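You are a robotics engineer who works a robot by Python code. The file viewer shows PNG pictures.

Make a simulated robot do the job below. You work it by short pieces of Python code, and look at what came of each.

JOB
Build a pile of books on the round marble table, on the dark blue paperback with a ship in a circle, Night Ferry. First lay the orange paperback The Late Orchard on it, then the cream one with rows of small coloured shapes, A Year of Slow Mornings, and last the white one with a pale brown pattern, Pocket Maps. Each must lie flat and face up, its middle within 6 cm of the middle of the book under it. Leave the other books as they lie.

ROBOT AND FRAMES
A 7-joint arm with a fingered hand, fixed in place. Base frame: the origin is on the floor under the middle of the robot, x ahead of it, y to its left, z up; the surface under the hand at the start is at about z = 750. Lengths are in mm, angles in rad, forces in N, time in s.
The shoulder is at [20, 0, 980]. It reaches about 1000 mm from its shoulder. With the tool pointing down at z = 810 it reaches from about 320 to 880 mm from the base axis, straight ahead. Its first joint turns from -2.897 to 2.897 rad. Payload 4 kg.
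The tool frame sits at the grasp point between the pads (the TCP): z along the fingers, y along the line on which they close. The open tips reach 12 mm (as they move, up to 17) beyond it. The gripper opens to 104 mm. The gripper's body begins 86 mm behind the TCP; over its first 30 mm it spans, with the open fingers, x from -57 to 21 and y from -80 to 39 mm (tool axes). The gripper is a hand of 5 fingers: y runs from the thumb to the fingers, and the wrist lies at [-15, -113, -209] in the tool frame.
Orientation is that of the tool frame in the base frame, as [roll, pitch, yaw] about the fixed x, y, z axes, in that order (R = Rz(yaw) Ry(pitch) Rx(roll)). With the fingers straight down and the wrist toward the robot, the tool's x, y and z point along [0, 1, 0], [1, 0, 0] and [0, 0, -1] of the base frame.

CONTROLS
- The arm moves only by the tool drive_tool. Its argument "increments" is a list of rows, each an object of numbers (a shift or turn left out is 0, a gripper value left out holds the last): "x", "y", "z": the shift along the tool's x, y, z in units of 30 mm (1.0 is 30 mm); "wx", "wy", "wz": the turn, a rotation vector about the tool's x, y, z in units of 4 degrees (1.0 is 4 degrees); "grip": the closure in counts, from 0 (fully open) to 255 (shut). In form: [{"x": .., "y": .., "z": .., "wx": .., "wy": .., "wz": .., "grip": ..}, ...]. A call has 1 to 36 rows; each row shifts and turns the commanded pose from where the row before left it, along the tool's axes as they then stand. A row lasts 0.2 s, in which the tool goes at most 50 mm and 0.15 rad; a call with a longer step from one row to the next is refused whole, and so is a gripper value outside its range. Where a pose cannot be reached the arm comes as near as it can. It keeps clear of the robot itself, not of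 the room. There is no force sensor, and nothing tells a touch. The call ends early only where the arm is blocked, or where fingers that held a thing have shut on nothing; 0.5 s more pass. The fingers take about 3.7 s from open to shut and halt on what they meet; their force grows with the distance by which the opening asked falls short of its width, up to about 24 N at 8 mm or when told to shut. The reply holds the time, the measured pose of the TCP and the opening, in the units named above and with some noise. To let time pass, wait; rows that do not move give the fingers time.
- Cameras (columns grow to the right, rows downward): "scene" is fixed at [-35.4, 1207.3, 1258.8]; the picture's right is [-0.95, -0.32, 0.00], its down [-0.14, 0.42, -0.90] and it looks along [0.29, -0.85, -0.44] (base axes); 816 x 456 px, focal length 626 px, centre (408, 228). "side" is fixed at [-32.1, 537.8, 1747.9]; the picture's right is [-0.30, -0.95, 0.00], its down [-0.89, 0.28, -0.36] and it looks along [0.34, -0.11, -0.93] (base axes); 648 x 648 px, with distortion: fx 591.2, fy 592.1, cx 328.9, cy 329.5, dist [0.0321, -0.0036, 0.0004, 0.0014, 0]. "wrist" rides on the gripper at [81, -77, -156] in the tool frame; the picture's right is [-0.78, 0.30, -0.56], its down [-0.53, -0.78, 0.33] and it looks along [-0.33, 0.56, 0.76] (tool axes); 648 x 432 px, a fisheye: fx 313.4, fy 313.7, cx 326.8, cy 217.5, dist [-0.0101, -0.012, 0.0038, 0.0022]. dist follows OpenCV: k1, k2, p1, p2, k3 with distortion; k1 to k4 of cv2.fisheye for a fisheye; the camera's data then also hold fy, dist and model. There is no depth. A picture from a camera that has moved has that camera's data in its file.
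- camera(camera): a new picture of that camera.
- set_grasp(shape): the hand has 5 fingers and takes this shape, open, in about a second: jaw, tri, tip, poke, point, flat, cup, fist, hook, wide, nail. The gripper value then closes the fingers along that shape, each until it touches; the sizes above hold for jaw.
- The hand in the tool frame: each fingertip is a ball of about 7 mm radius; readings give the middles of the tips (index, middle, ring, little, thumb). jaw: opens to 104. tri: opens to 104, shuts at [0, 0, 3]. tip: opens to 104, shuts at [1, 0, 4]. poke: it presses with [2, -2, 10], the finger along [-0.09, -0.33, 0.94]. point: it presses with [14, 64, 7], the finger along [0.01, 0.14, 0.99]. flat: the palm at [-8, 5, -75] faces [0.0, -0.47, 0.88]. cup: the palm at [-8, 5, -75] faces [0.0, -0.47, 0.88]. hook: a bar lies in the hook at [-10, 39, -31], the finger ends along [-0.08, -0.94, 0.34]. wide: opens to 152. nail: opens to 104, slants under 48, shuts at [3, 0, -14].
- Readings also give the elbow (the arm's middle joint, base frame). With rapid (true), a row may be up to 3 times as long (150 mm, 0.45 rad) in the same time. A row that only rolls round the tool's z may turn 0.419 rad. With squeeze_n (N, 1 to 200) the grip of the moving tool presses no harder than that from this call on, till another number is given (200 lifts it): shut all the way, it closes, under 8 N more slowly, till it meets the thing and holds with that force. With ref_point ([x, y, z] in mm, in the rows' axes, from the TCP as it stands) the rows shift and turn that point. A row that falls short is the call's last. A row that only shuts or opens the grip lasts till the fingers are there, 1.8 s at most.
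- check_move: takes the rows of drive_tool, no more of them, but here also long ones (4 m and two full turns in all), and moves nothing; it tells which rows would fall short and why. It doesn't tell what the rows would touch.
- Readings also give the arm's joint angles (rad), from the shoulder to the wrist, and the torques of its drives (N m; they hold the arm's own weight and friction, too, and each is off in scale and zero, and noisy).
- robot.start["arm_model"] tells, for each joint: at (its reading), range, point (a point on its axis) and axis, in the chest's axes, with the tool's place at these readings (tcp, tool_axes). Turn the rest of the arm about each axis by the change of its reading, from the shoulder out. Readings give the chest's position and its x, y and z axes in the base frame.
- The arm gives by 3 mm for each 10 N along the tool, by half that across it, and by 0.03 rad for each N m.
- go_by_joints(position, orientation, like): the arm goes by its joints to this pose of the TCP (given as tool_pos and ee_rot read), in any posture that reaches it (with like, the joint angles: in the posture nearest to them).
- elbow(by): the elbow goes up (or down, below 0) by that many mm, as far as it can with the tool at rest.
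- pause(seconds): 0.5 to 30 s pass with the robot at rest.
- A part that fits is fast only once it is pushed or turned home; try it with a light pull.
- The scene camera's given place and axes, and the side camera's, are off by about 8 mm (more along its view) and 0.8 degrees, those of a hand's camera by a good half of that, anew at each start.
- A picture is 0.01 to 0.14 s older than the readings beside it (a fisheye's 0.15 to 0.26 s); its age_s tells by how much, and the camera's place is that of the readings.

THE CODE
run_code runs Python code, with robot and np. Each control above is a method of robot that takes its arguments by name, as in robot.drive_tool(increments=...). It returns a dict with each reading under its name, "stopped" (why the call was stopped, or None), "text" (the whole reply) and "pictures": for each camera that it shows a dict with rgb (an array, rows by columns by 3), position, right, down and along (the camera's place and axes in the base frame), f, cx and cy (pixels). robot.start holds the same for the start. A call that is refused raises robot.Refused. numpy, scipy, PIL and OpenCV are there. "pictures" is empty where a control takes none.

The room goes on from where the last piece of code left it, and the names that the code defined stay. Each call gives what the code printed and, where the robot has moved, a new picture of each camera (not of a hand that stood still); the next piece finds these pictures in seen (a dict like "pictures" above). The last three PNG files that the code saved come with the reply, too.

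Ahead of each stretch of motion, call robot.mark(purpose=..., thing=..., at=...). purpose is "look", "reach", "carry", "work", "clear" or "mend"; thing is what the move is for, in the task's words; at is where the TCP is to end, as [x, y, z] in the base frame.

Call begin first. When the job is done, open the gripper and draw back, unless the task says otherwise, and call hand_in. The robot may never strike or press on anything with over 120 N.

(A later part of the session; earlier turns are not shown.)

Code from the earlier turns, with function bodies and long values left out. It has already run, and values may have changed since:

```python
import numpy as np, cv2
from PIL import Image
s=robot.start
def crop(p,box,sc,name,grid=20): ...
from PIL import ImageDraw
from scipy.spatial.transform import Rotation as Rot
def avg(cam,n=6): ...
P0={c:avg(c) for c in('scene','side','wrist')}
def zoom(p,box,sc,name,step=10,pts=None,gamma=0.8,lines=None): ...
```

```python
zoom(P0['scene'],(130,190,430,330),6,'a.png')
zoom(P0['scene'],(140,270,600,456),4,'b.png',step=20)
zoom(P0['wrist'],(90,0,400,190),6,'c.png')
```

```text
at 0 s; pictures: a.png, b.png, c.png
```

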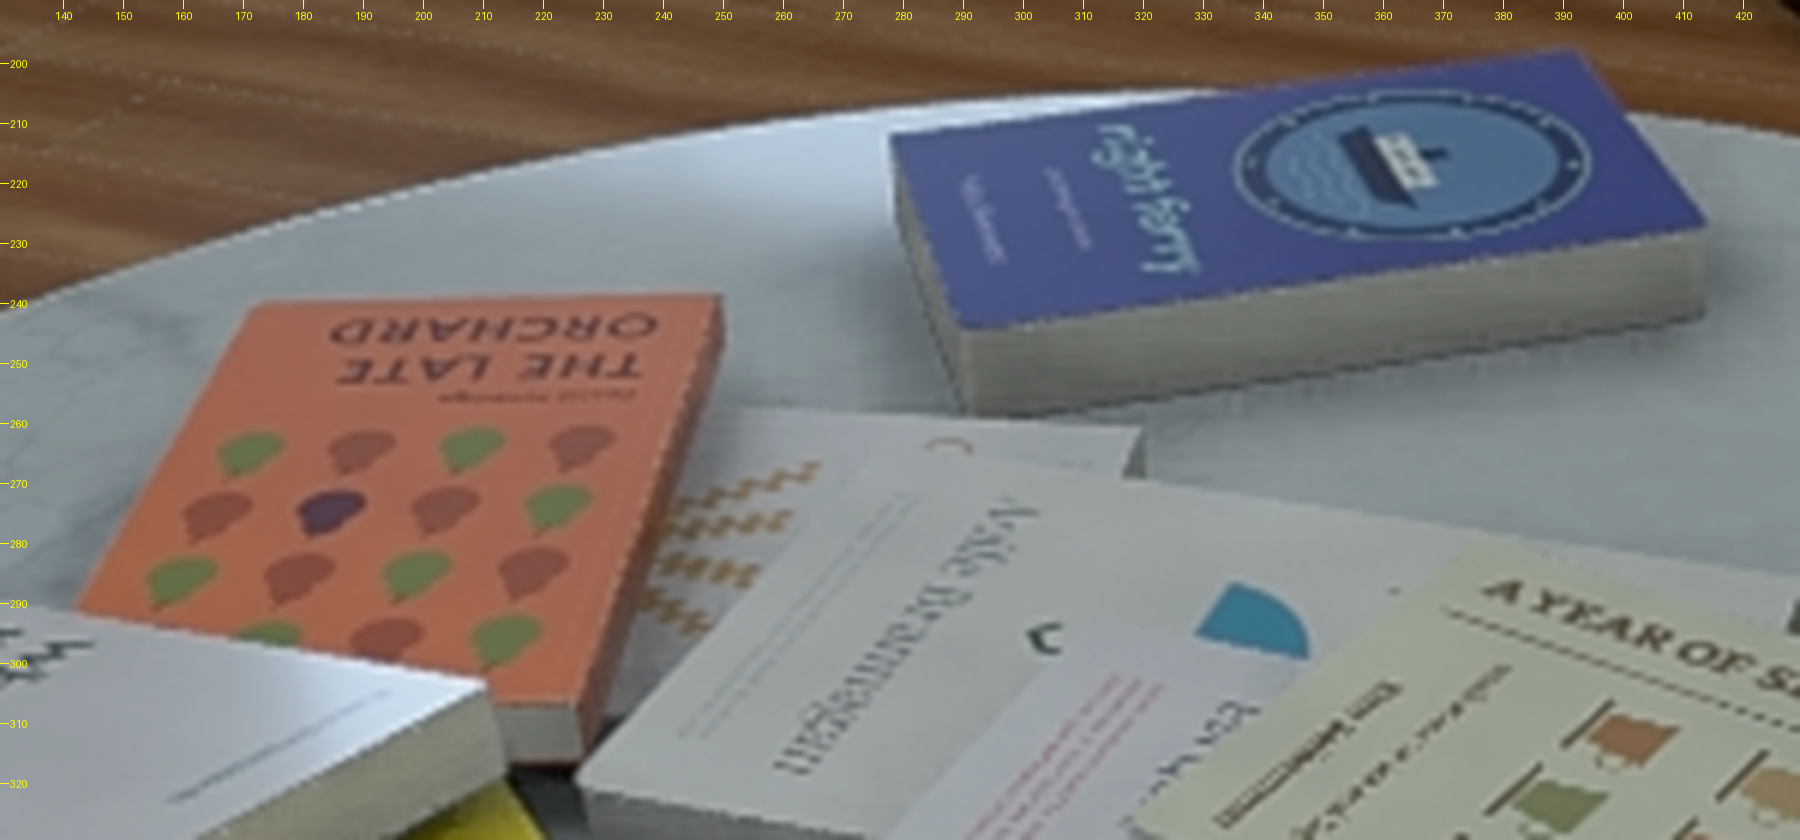

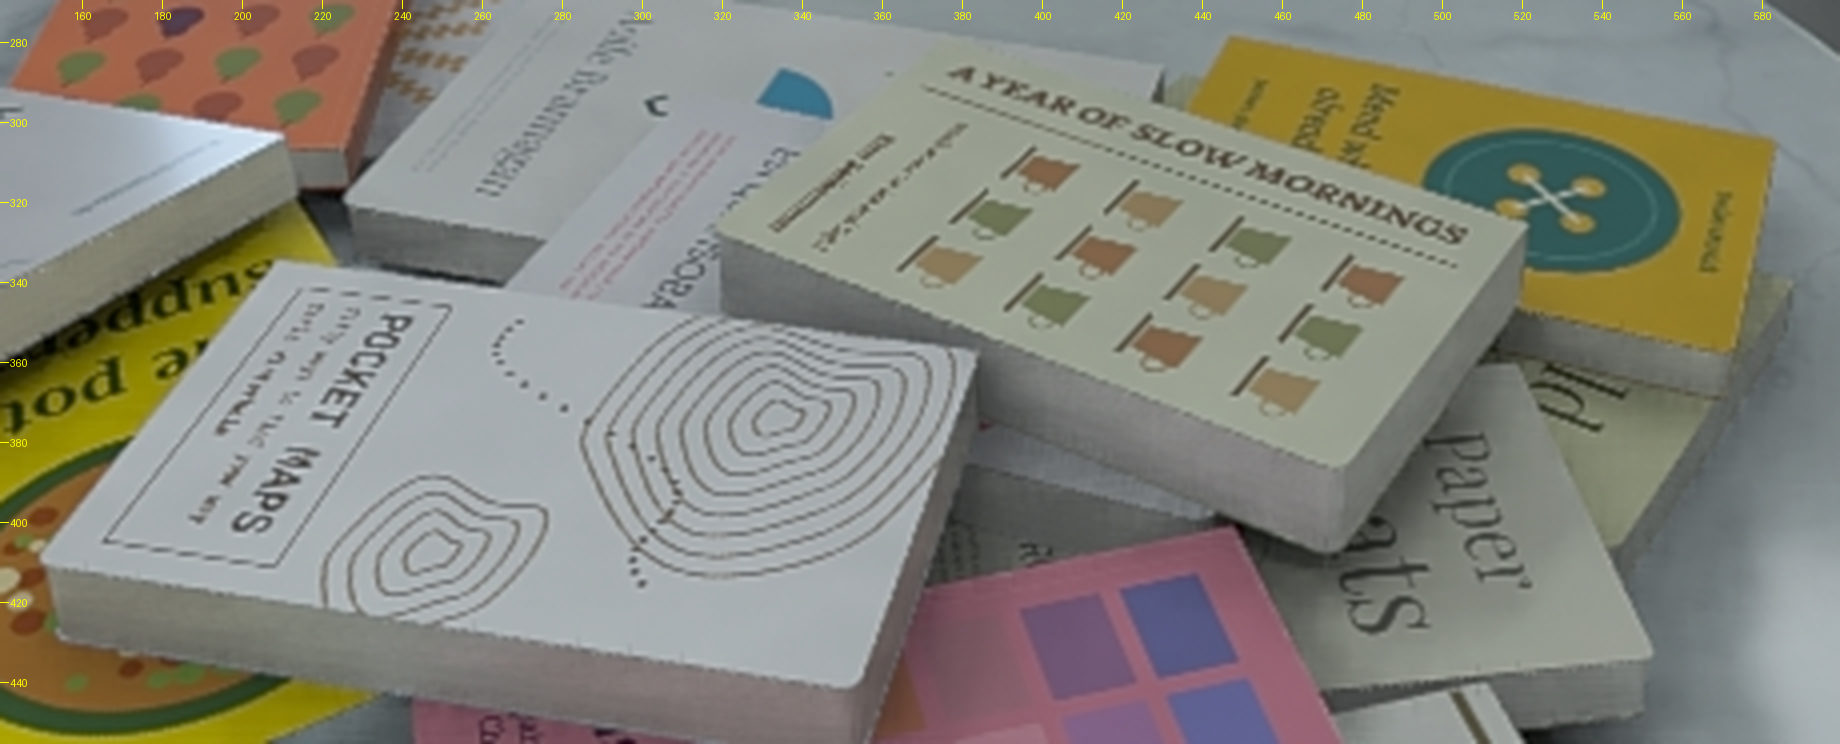

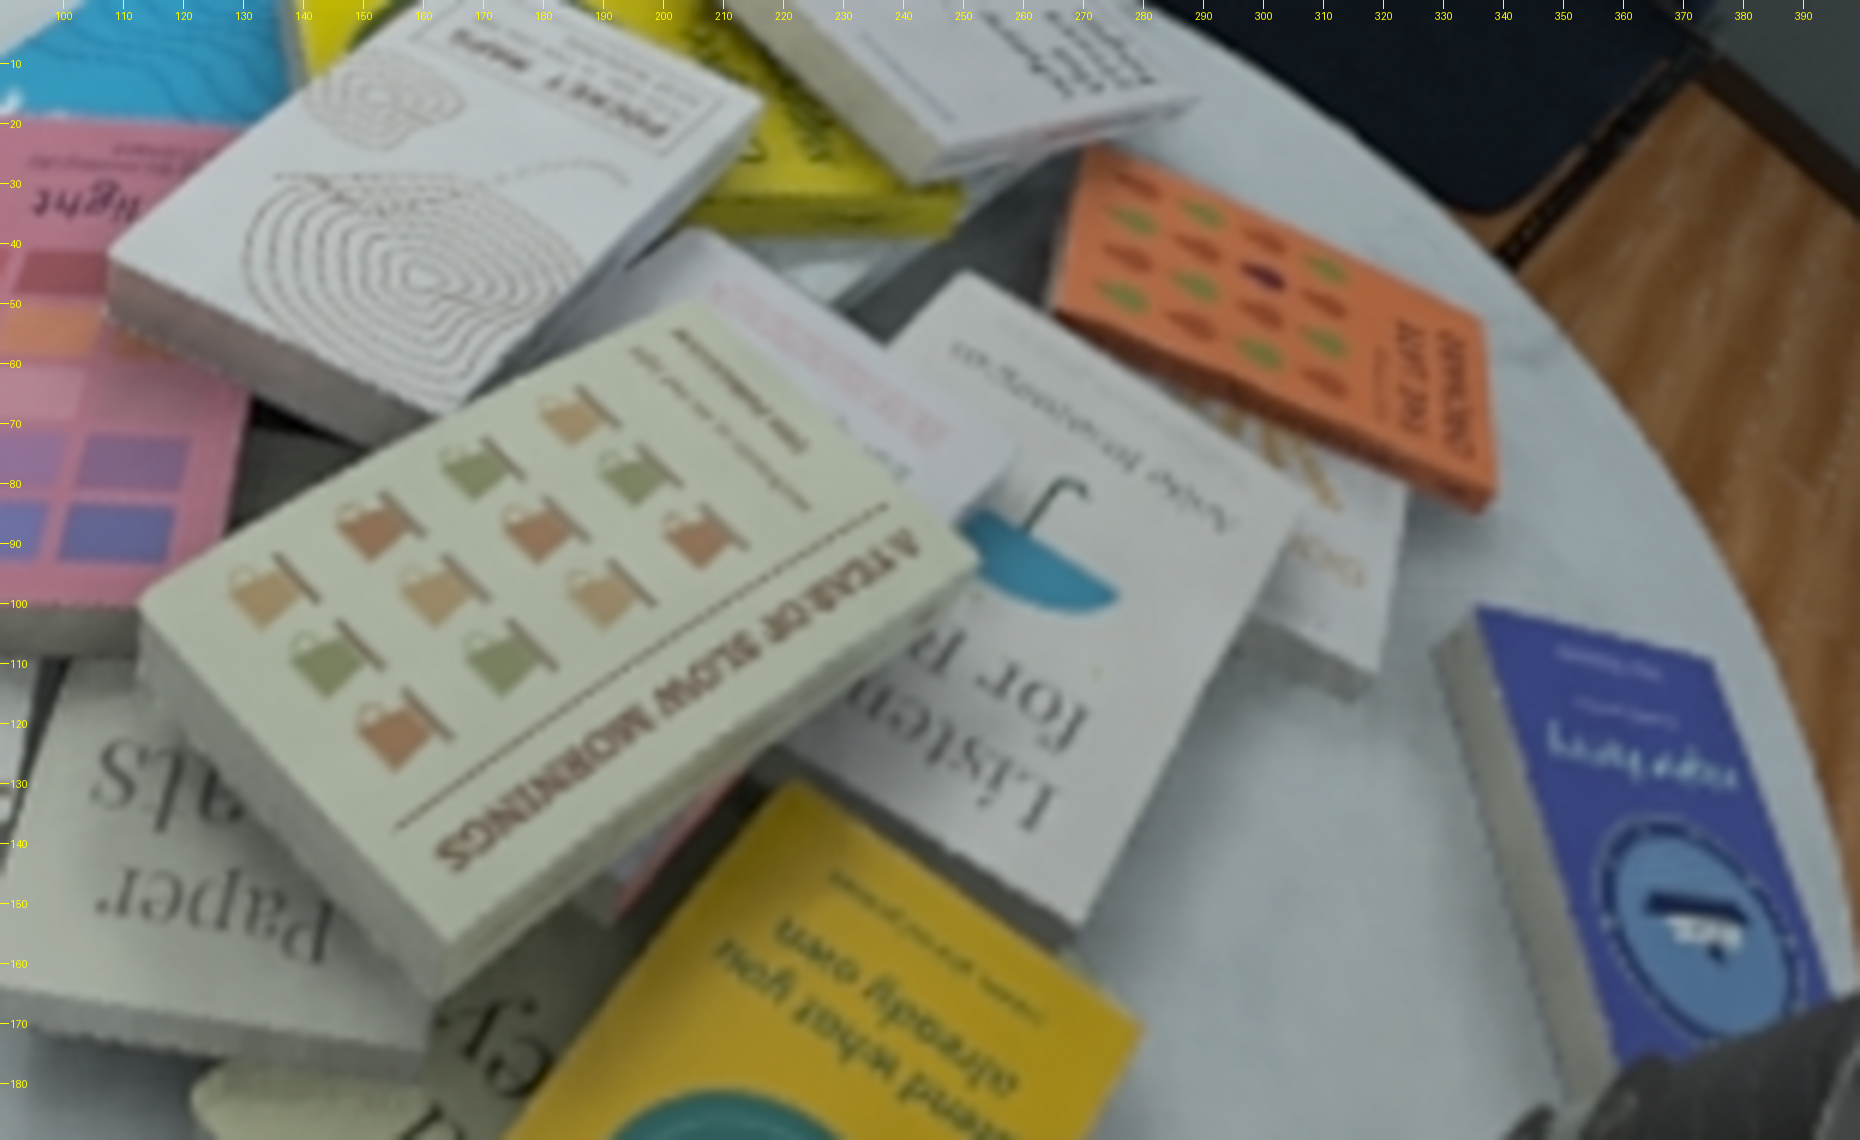

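```python
from scipy.optimize import least_squares
np.set_printoptions(precision=1,suppress=True,linewidth=150)
def camR(p): 
    R=np.array([p['right'],p['down'],p['along']]).T
    U,_,V=np.linalg.svd(R); return U@V
def proj(p,X,d=None):
    R=camR(p); t=np.array(p['position'],float)
    if d is not None:
        t=t+R@d[:3]; R=R@Rot.from_rotvec(d[3:]).as_matrix()
    Y=(np.atleast_2d(X)-t)@R
    m=p.get('model'); fx=p['f']; fy=p.get('fy',fx)
    if m=='fisheye':
        r=np.hypot(Y[:,0],Y[:,1])+1e-12; th=np.arctan2(r,Y[:,2]); k=p['dist']
        td=th*(1+k[0]*th**2+k[1]*th**4+k[2]*th**6+k[3]*th**8)
        x=Y[:,0]/r*td; y=Y[:,1]/r*td
    else:
        x=Y[:,0]/Y[:,2]; y=Y[:,1]/Y[:,2]
        if m=='radial':
            k1,k2,p1,p2,k3=p['dist']; r2=x*x+y*y; c=1+k1*r2+k2*r2**2+k3*r2**3
            x,y=x*c+2*p1*x*y+p2*(r2+2*x*x), y*c+p1*(r2+2*y*y)+2*p2*x*y
    return np.c_[fx*x+p['cx'],fy*y+p['cy']]
def Z(b0,b1,sc,D): return {k:(v[0]/sc+b0-.5,v[1]/sc+b1-.5) for k,v in D.items()}
obs={'side':{},'scene':{},'wrist':{}}
obs['side'].update(Z(160,180,8,dict(O1=(787,82),O2=(1124,432),O3=(430,962),Op=(530,495),Og1=(562,340),Og2=(708,498),Og3=(678,655),Og4=(460,817),Og5=(352,493),L1=(294,1076),L2=(962,836))))
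obs['side'].update(Z(310,200,8,dict(B1=(388,89),B2=(1187,553),B3=(880,1012),B4=(68,511),Bs=(760,605),B4b=(70,575),B3b=(860,1056),G1=(84,787))))
obs['side'].update(Z(60,330,6,dict(M1=(518,80),M2=(790,750),M3=(323,982),M4=(73,277),C1=(1265,338),C2=(1330,1128),C3=(812,1192),C4=(786,393),Mc=(584,662),Mc2=(260,542),Ca=(1090,613),Cb=(993,762),Cc=(891,916),Cd=(1116,1035),Ce=(897,1062),U=(1328,90),E1=(632,243))))
obs['side'].update(Z(0,160,3,dict(Y1=(1058,745),Y2=(1175,1102),Y3=(942,1181),Yc=(1018,1013),R1=(529,461),R2=(253,487),R3=(516,156),L3=(993,735),K1=(584,1045),Pp=(679,1260))))
obs['scene'].update(Z(130,190,6,dict(O1=(255,301),O2=(720,294),O3=(577,702),O3b=(580,768),Op=(332,512),Og1=(250,452),Og2=(472,447),Og3=(558,506),Og4=(506,638),Og5=(181,579),B1=(890,134),B2=(1577,49),B3=(1710,224),B4=(958,332),B4b=(966,422),B3b=(1706,317),Bs=(1405,160),L1=(572,782),G1=(1143,427),R1=(486,681))))
obs['scene'].update(Z(140,270,4,dict(M1=(276,261),M2=(978,352),M3=(857,690),M4=(38,560),C1=(940,38),C2=(1527,226),C3=(1338,472),C4=(714,228),Mc=(777,418),Mc2=(433,552),Ca=(1047,172),Cb=(1104,254),Cc=(1166,345),Cd=(1371,284),Ce=(1284,389),U=(782,68),Y1=(1230,36),Y2=(1776,141),Y3=(1734,353),Yc=(1551,198),L3=(1163,65),K1=(1236,527),Pp=(1654,655))))
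obs['scene'].update(Z(0,180,3,dict(R2=(334,535))))
obs['wrist'].update(Z(90,0,6,dict(O2=(1497,490),O1=(1482,318),O3=(1055,308),Op=(1263,275),Og1=(1326,268),Og2=(1326,342),Og3=(1260,353),Og4=(1123,297),Og5=(1201,212),B4=(1475,604),B1=(1712,659),B4b=(1433,652),Bs=(1705,932),M1=(765,101),M3=(106,252),Mc=(422,277),C1=(980,562),C2=(447,945),C3=(136,600),C4=(695,293),Ca=(699,540),Cb=(539,533),Cc=(373,530),Cd=(396,736),Ce=(265,596),U=(1120,597),L1=(963,267),L2=(1307,497),L3=(1083,925),G1=(1379,670),Y1=(1144,1026),R1=(945,150),R3=(1203,97),E1=(703,227))))
obs['wrist'].update(Z(0,0,3,dict(Y2=(686,802),Y3=(464,657),Yc=(638,622),Pp=(256,488))))
def ray(p,uv,d=None):
    uv=np.array(uv,float).reshape(-1,1,2); K=np.array([[p['f'],0,p['cx']],[0,p.get('fy',p['f']),p['cy']],[0,0,1]])
    m=p.get('model')
    if m=='fisheye': n=cv2.fisheye.undistortPoints(uv,K,np.array(p['dist']))
    else: n=cv2.undistortPoints(uv,K,np.array(p['dist']) if m else None)
    n=np.c_[n.reshape(-1,2),np.ones(len(n))]
    R=camR(p); t=np.array(p['position'],float)
    if d is not None: t=t+R@d[:3]; R=R@Rot.from_rotvec(d[3:]).as_matrix()
    v=n@R.T; return t,v/np.linalg.norm(v,axis=1,keepdims=True)
def tri(rs):
    A=np.zeros((3,3));b=np.zeros(3)
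    for t,v in rs:
        v=v.ravel();M=np.eye(3)-np.outer(v,v);A+=M;b+=M@t
    return np.linalg.solve(A,b)
def onz(p,uv,z,d=None):
    t,v=ray(p,uv,d); return t+v*((z-t[2])/v[:,2:3])
cams=['side','scene','wrist']
names=sorted(k for k in set().union(*obs.values()) if sum(k in obs[c] for c in cams)>1)
X0=np.array([tri([ray(P0[c],obs[c][k]) for c in cams if k in obs[c]]) for k in names])
sig={'side':[6,6,10]+[.01]*3,'scene':[6,6,10]+[.01]*3,'wrist':[3,3,5]+[.006]*3}
def res(x):
    D=x[:18].reshape(3,6);X=x[18:].reshape(-1,3);r=[]
    for c,d in zip(cams,D):
        idx=[i for i,k in enumerate(names) if k in obs[c]]
        r.append(((proj(P0[c],X[idx],d)-np.array([obs[c][names[i]] for i in idx]))/.5).ravel()); r.append(d/sig[c])
    z=np.array([X[names.index(k),2] for k in('B1','B2','B3','B4','Bs')]); r.append((z-z.mean())/.5)
    return np.concatenate(r)
o=least_squares(res,np.r_[np.zeros(18),X0.ravel()],loss='soft_l1',x_scale='jac')
D=dict(zip(cams,o.x[:18].reshape(3,6)));X=dict(zip(names,o.x[18:].reshape(-1,3)))
for c in cams: print(c,D[c][:3],np.degrees(D[c][3:]))
for i,k in enumerate(names): print(k,X[k],X0[i],[np.round(np.linalg.norm(proj(P0[c],X[k],D[c])-obs[c][k]),1) for c in cams if k in obs[c]])
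for b in 'BCM': print(b,[round(np.linalg.norm(X[b+str(i+1)]-X[b+str((i+1)%4+1)]),1) for i in range(4)])
print(np.linalg.norm(X['O1']-X['O2']),np.linalg.norm(X['O3']-X['O2']))
```

```text
side [-4.5 -0.6 -3. ] [-0.4  0.3  0.2]
scene [1.  1.8 5.4] [-0.1 -0.2 -0.5]
wrist [ 0.6  0.3 -0.3] [ 0.2 -0.1  0.3]
B1 [527.9 297.2 772.8] [527.9 297.1 776.7] [np.float64(0.2), np.float64(0.2), np.float64(0.2)]
B2 [354.8 163.3 772.7] [355.  165.5 779.8] [np.float64(0.4), np.float64(0.4)]
B3 [272.5 270.7 772.7] [273.7 271.3 778.2] [np.float64(0.2), np.float64(0.2)]
B3b [273.5 270.3 741.8] [275.  270.9 747.2] [np.float64(0.2), np.float64(0.2)]
B4 [445.5 403.8 772.7] [446.8 402.4 774.5] [np.float64(0.2), np.float64(0.2), np.float64(0.5)]
B4b [444.7 403.7 743.7] [445.9 401.9 744.6] [np.float64(0.9), np.float64(0.7), np.float64(1.1)]
Bs [373.2 260.8 772.7] [373.8 260.2 775.3] [np.float64(0.2), np.float64(0.1), np.float64(0.2)]
C1 [232.4 551.3 832.6] [234.1 549.7 832.5] [np.float64(0.5), np.float64(1.4), np.float64(0.5)]
C2 [ 34.7 591.6 832.6] [ 35.7 589.6 831.6] [np.float64(0.3), np.float64(0.4), np.float64(0.4)]
C3 [ 60.8 715.  833.7] [ 61.7 713.1 832. ] [np.float64(1.0), np.float64(0.4), np.float64(0.2)]
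C4 [254.8 675.2 835.7] [256.6 673.6 835.4] [np.float64(0.4), np.float64(0.5), np.float64(0.3)]
Ca [174.7 614.5 834.3] [176.1 612.7 834. ] [np.float64(0.0), np.float64(0.1), np.float64(0.1)]
Cb [145.7 647.9 834.4] [147.  646.1 833.7] [np.float64(0.1), np.float64(0.2), np.float64(0.2)]
Cc [116.7 681.7 834.5] [118.1 679.8 833.4] [np.float64(0.2), np.float64(0.0), np.float64(0.2)]
Cd [ 71.3 635.6 833.8] [ 72.5 633.7 832.7] [np.float64(0.4), np.float64(0.1), np.float64(0.2)]
Ce [ 82.2 688.7 834.3] [ 83.5 686.8 833. ] [np.float64(0.2), np.float64(0.1), np.float64(0.2)]
E1 [319.6 709.7 805.9] [328.8 711.8 794.1] [np.float64(0.4), np.float64(0.8)]
G1 [381.9 420.8 764.2] [383.1 420.  766.6] [np.float64(0.2), np.float64(0.4), np.float64(1.0)]
K1 [ 87.4 714.9 808.1] [ 91.7 711.9 807.1] [np.float64(2.3), np.float64(0.5)]
L1 [409.5 639.7 785.7] [411.6 638.5 786.1] [np.float64(0.4), np.float64(0.2), np.float64(0.3)]
L2 [422.7 482.9 781.2] [435.2 481.9 768.5] [np.float64(0.2), np.float64(0.3)]
L3 [183.9 464.8 783.1] [185.4 463.  783.3] [np.float64(0.3), np.float64(0.0), np.float64(0.3)]
M1 [366.4 725.5 830.8] [368.2 724.2 830.5] [np.float64(0.6), np.float64(0.4), np.float64(0.1)]
M2 [165.2 696.6 830.5] [168.  694.4 831.5] [np.float64(0.2), np.float64(0.2)]
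M3 [146.7 819.8 831. ] [148.6 818.2 828.7] [np.float64(0.4), np.float64(0.1), np.float64(0.6)]
M4 [346.6 848.7 832.9] [349.6 847.4 835.8] [np.float64(0.3), np.float64(0.2)]
Mc [203.6 741.  831.7] [205.5 739.4 830.2] [np.float64(0.4), np.float64(0.1), np.float64(0.5)]
Mc2 [259.9 814.5 832.5] [263.2 812.8 834.1] [np.float64(0.1), np.float64(0.1)]
O1 [625.7 467.4 781.2] [626.6 466.8 783.9] [np.float64(0.1), np.float64(0.1), np.float64(0.1)]
O2 [510.7 418.8 780.3] [511.4 418.3 783.2] [np.float64(0.3), np.float64(0.2), np.float64(0.6)]
O3 [431.2 605.1 779.4] [433.1 603.8 779.8] [np.float64(0.4), np.float64(0.5), np.float64(0.3)]
Og1 [573.8 536.7 781.1] [575.2 535.8 783.1] [np.float64(0.1), np.float64(0.1), np.float64(0.1)]
Og2 [523.1 515.  780.7] [524.5 514.1 782.5] [np.float64(0.1), np.float64(0.1), np.float64(0.1)]
Og3 [486.1 532.4 780.4] [487.7 531.4 781.9] [np.float64(0.3), np.float64(0.2), np.float64(0.2)]
Og4 [461.6 589.4 781. ] [463.6 588.2 781.7] [np.float64(0.3), np.float64(0.1), np.float64(0.3)]
Og5 [549.4 593.4 781.3] [551.  592.6 782.8] [np.float64(0.2), np.float64(0.0), np.float64(0.4)]
Op [536.2 554.2 780.9] [537.8 553.4 782.7] [np.float64(0.2), np.float64(0.2), np.float64(0.3)]
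Pp [-20.4 698.3 784. ] [-19.4 696.3 781.4] [np.float64(0.6), np.float64(0.1), np.float64(0.4)]
R1 [403.8 667.4 829.3] [405.3 666.3 829.6] [np.float64(0.9), np.float64(0.8), np.float64(0.2)]
R2 [424.1 810.1 845.8] [427.  808.9 850.3] [np.float64(0.8), np.float64(0.4)]
R3 [623.3 634.4 789.8] [639.5 637.3 776.1] [np.float64(0.1), np.float64(0.2)]
U [310.7 514.  783.7] [312.2 512.4 784.1] [np.float64(0.1), np.float64(0.2), np.float64(0.4)]
Y1 [168.  432.8 780.5] [169.4 431.1 780.8] [np.float64(0.3), np.float64(0.1), np.float64(0.3)]
Y2 [-28.  435.1 779.3] [-26.8 432.9 778.1] [np.float64(0.2), np.float64(0.2), np.float64(0.2)]
Y3 [-26.7 561.3 780.9] [-25.5 559.2 779. ] [np.float64(0.2), np.float64(0.1), np.float64(0.2)]
Yc [ 38.9 498.5 781. ] [ 40.2 496.5 780. ] [np.float64(0.2), np.float64(0.1), np.float64(0.3)]
B [np.float64(218.8), np.float64(135.3), np.float64(218.3), np.float64(134.7)]
C [np.float64(201.8), np.float64(126.1), np.float64(198.0), np.float64(125.9)]
M [np.float64(203.2), np.float64(124.6), np.float64(202.0), np.float64(124.8)]
124.95699751902958 202.52683154042282
at 0 s; pictures: none, as the robot has not moved
```

```python
zoom(P0['scene'],(0,230,260,420),7,'a.png',gamma=.7)
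zoom(P0['side'],(60,195,220,380),7,'b.png',gamma=.7)
zoom(P0['wrist'],(190,0,350,100),10,'c.png',gamma=.7)
```

```text
at 0 s; pictures: a.png, b.png, c.png
```

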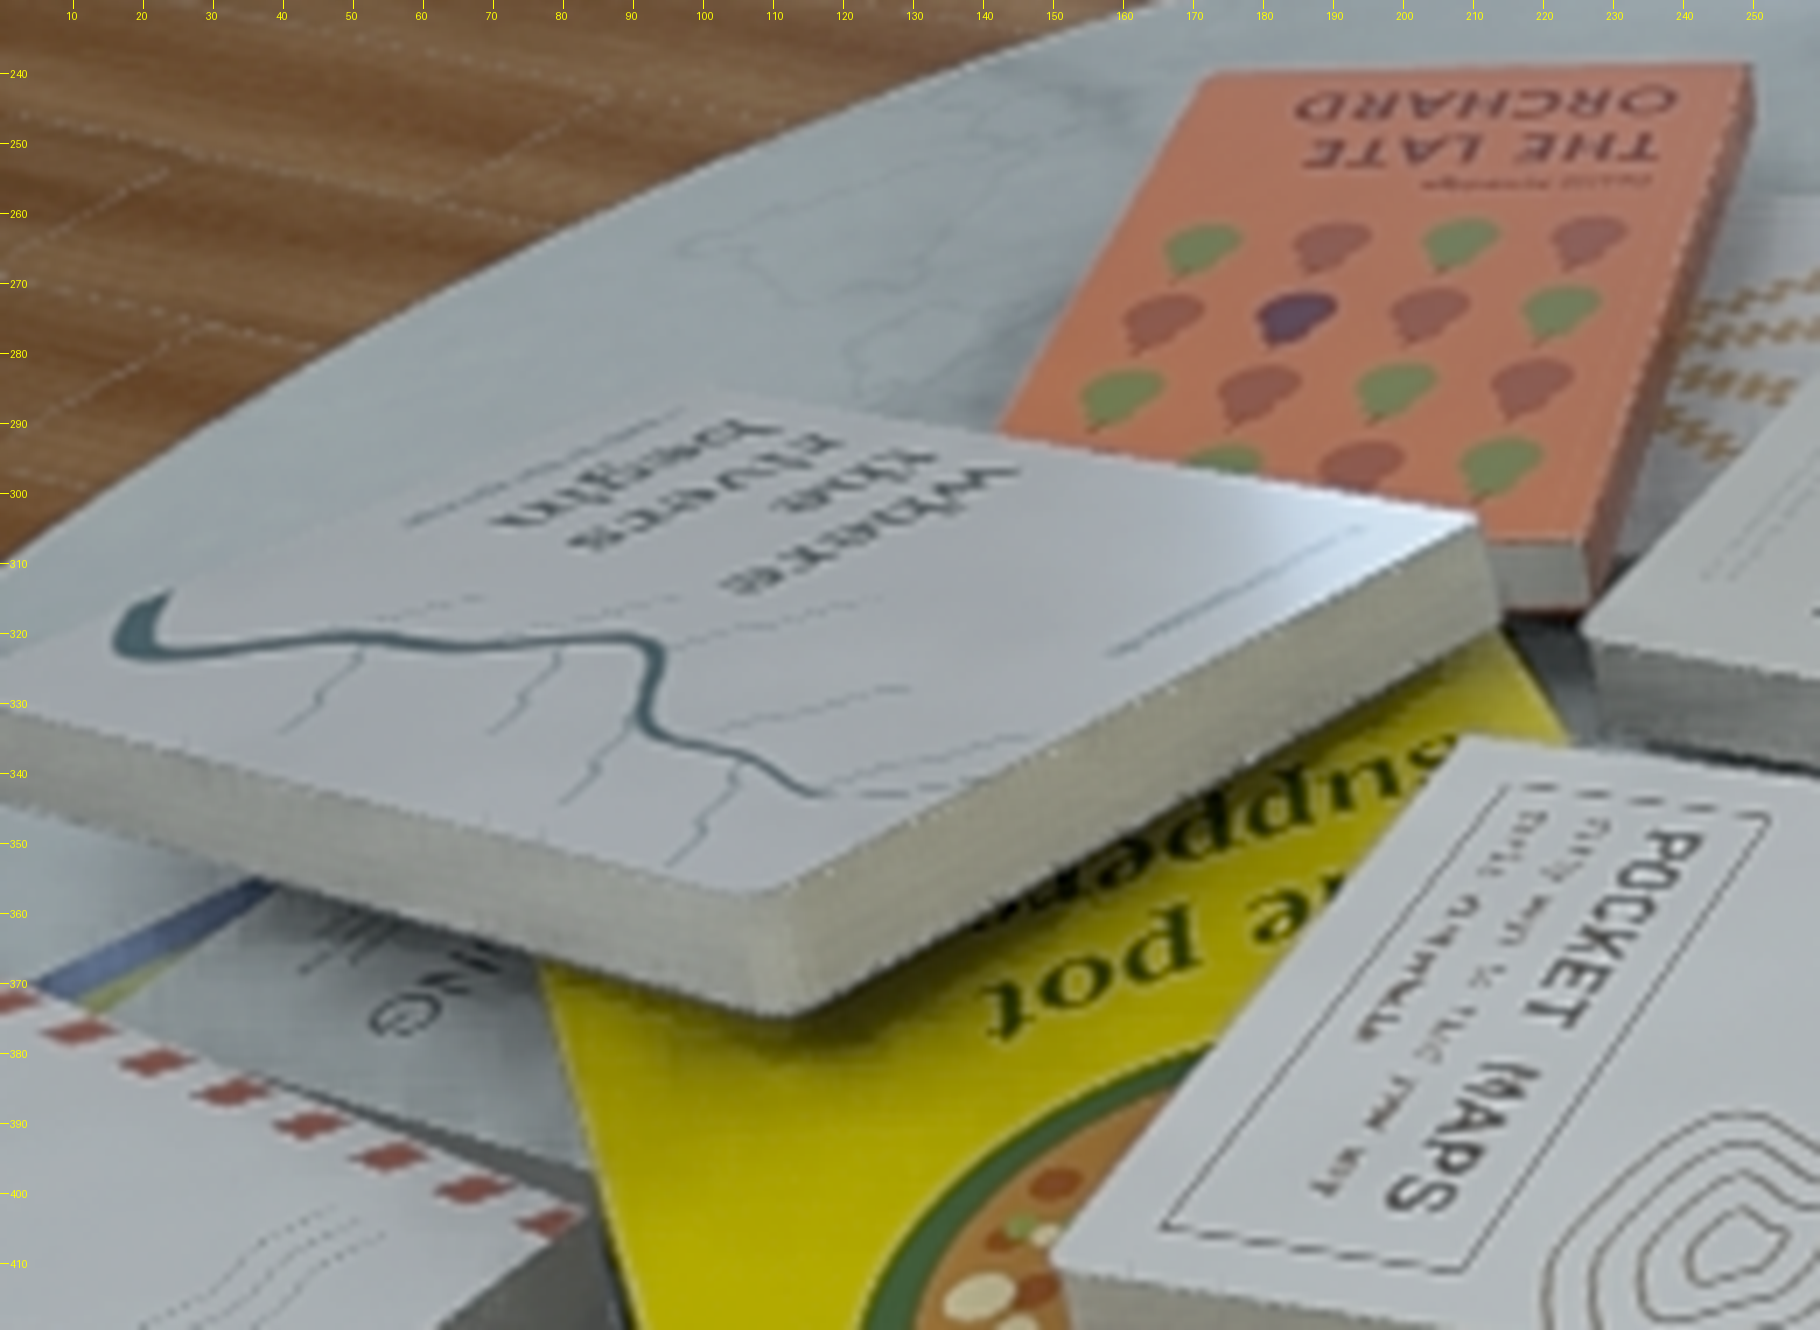

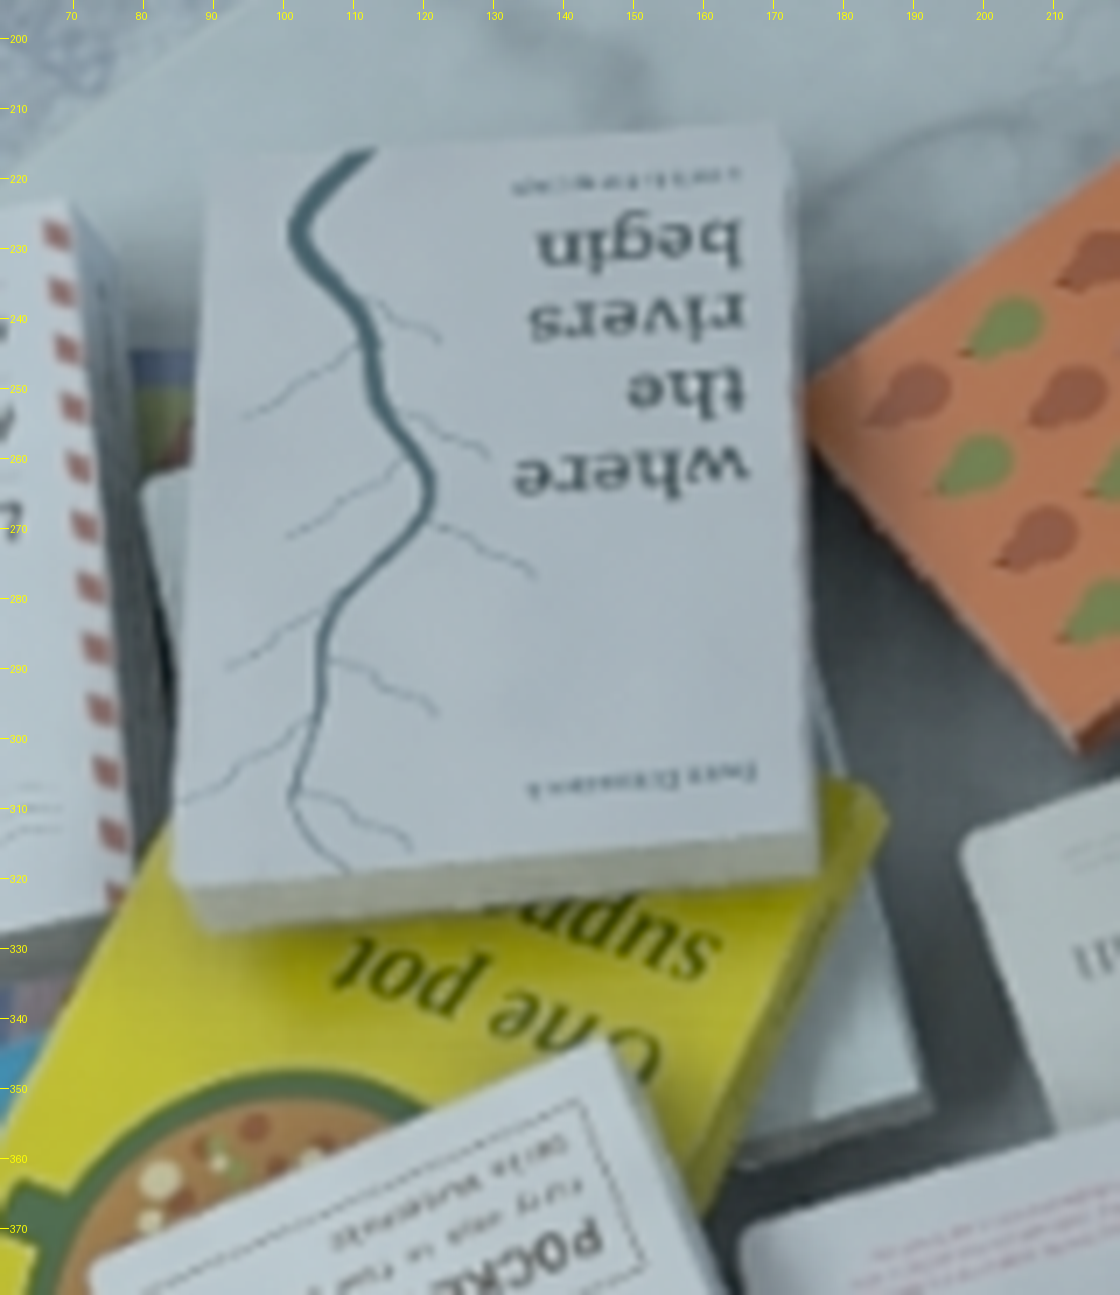

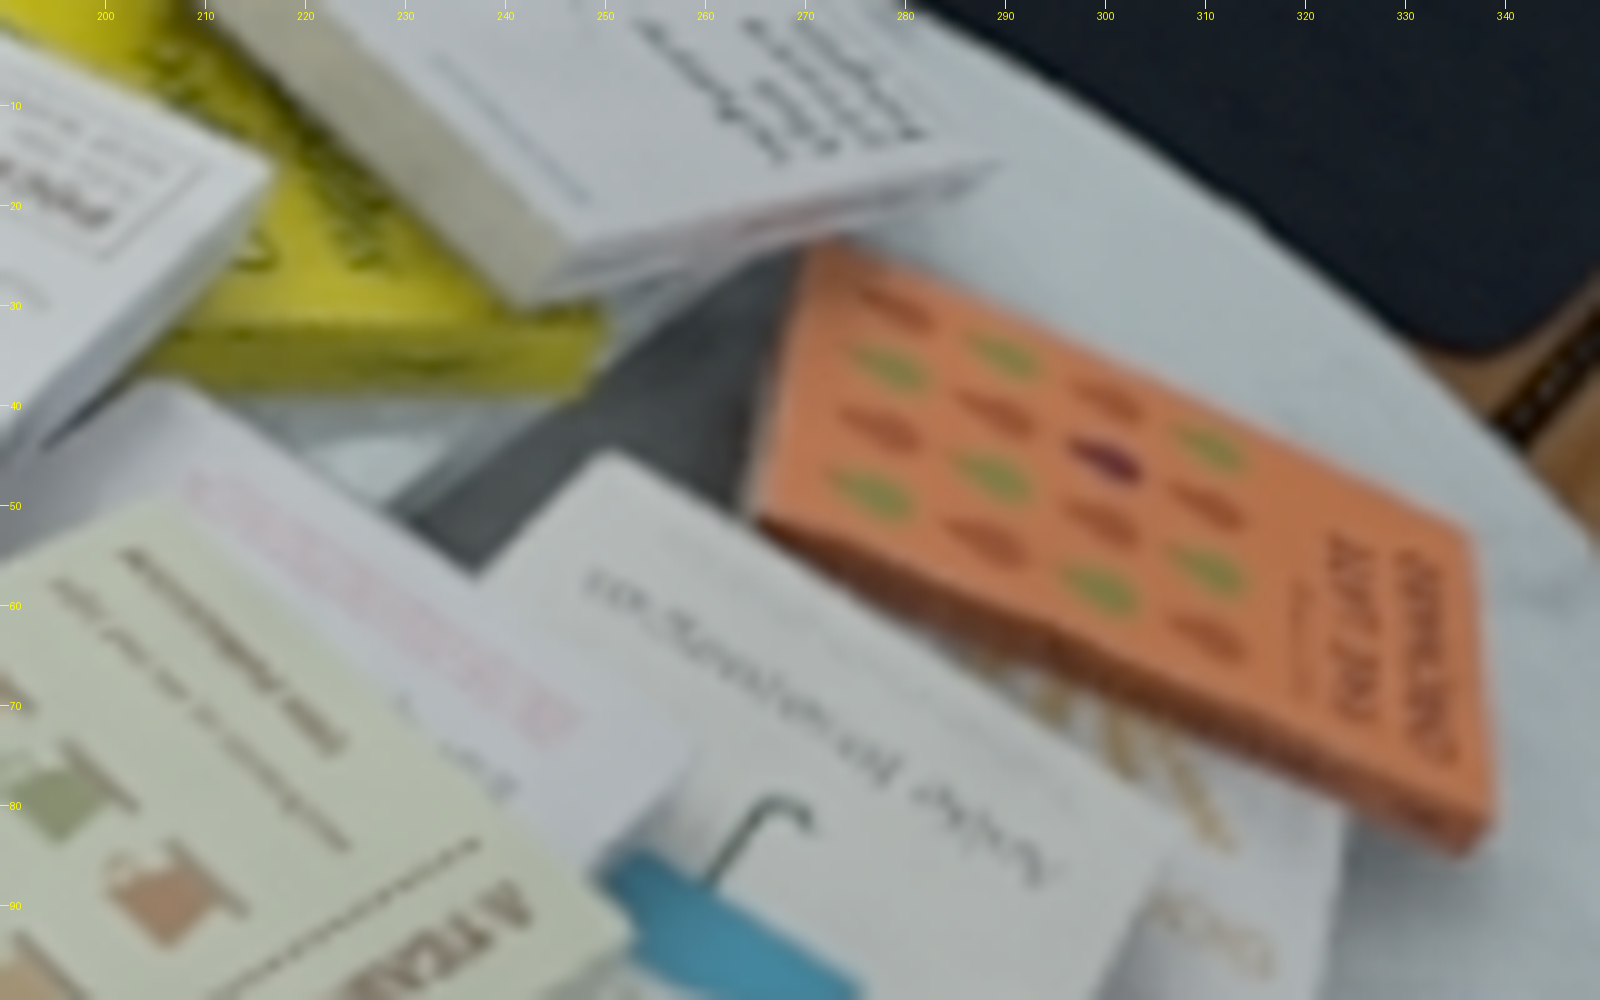

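```python
def Rm(e): return Rot.from_euler('xyz',e).as_matrix()
def tipsW(r): return np.array(r['tool_pos'])+np.array(r['fingertips'])@Rm(r['ee_rot']).T
T=tipsW(s);print(T)
zoom(P0['scene'],(580,0,816,160),7,'a.png',gamma=.6,pts=proj(P0['scene'],T,D['scene']))
zoom(P0['side'],(400,480,580,648),7,'b.png',gamma=.6,pts=proj(P0['side'],T,D['side']))
zoom(P0['wrist'],(250,140,520,400),5,'c.png',gamma=.6,pts=proj(P0['wrist'],T,D['wrist']))
```

```text
[[ -35.9  427.7 1044.1]
 [ -35.   410.7 1043.7]
 [ -34.5  393.4 1047.7]
 [ -37.6  378.6 1066.5]
 [-152.9  421.1 1046.4]]
at 0 s; pictures: a.png, b.png, c.png
```

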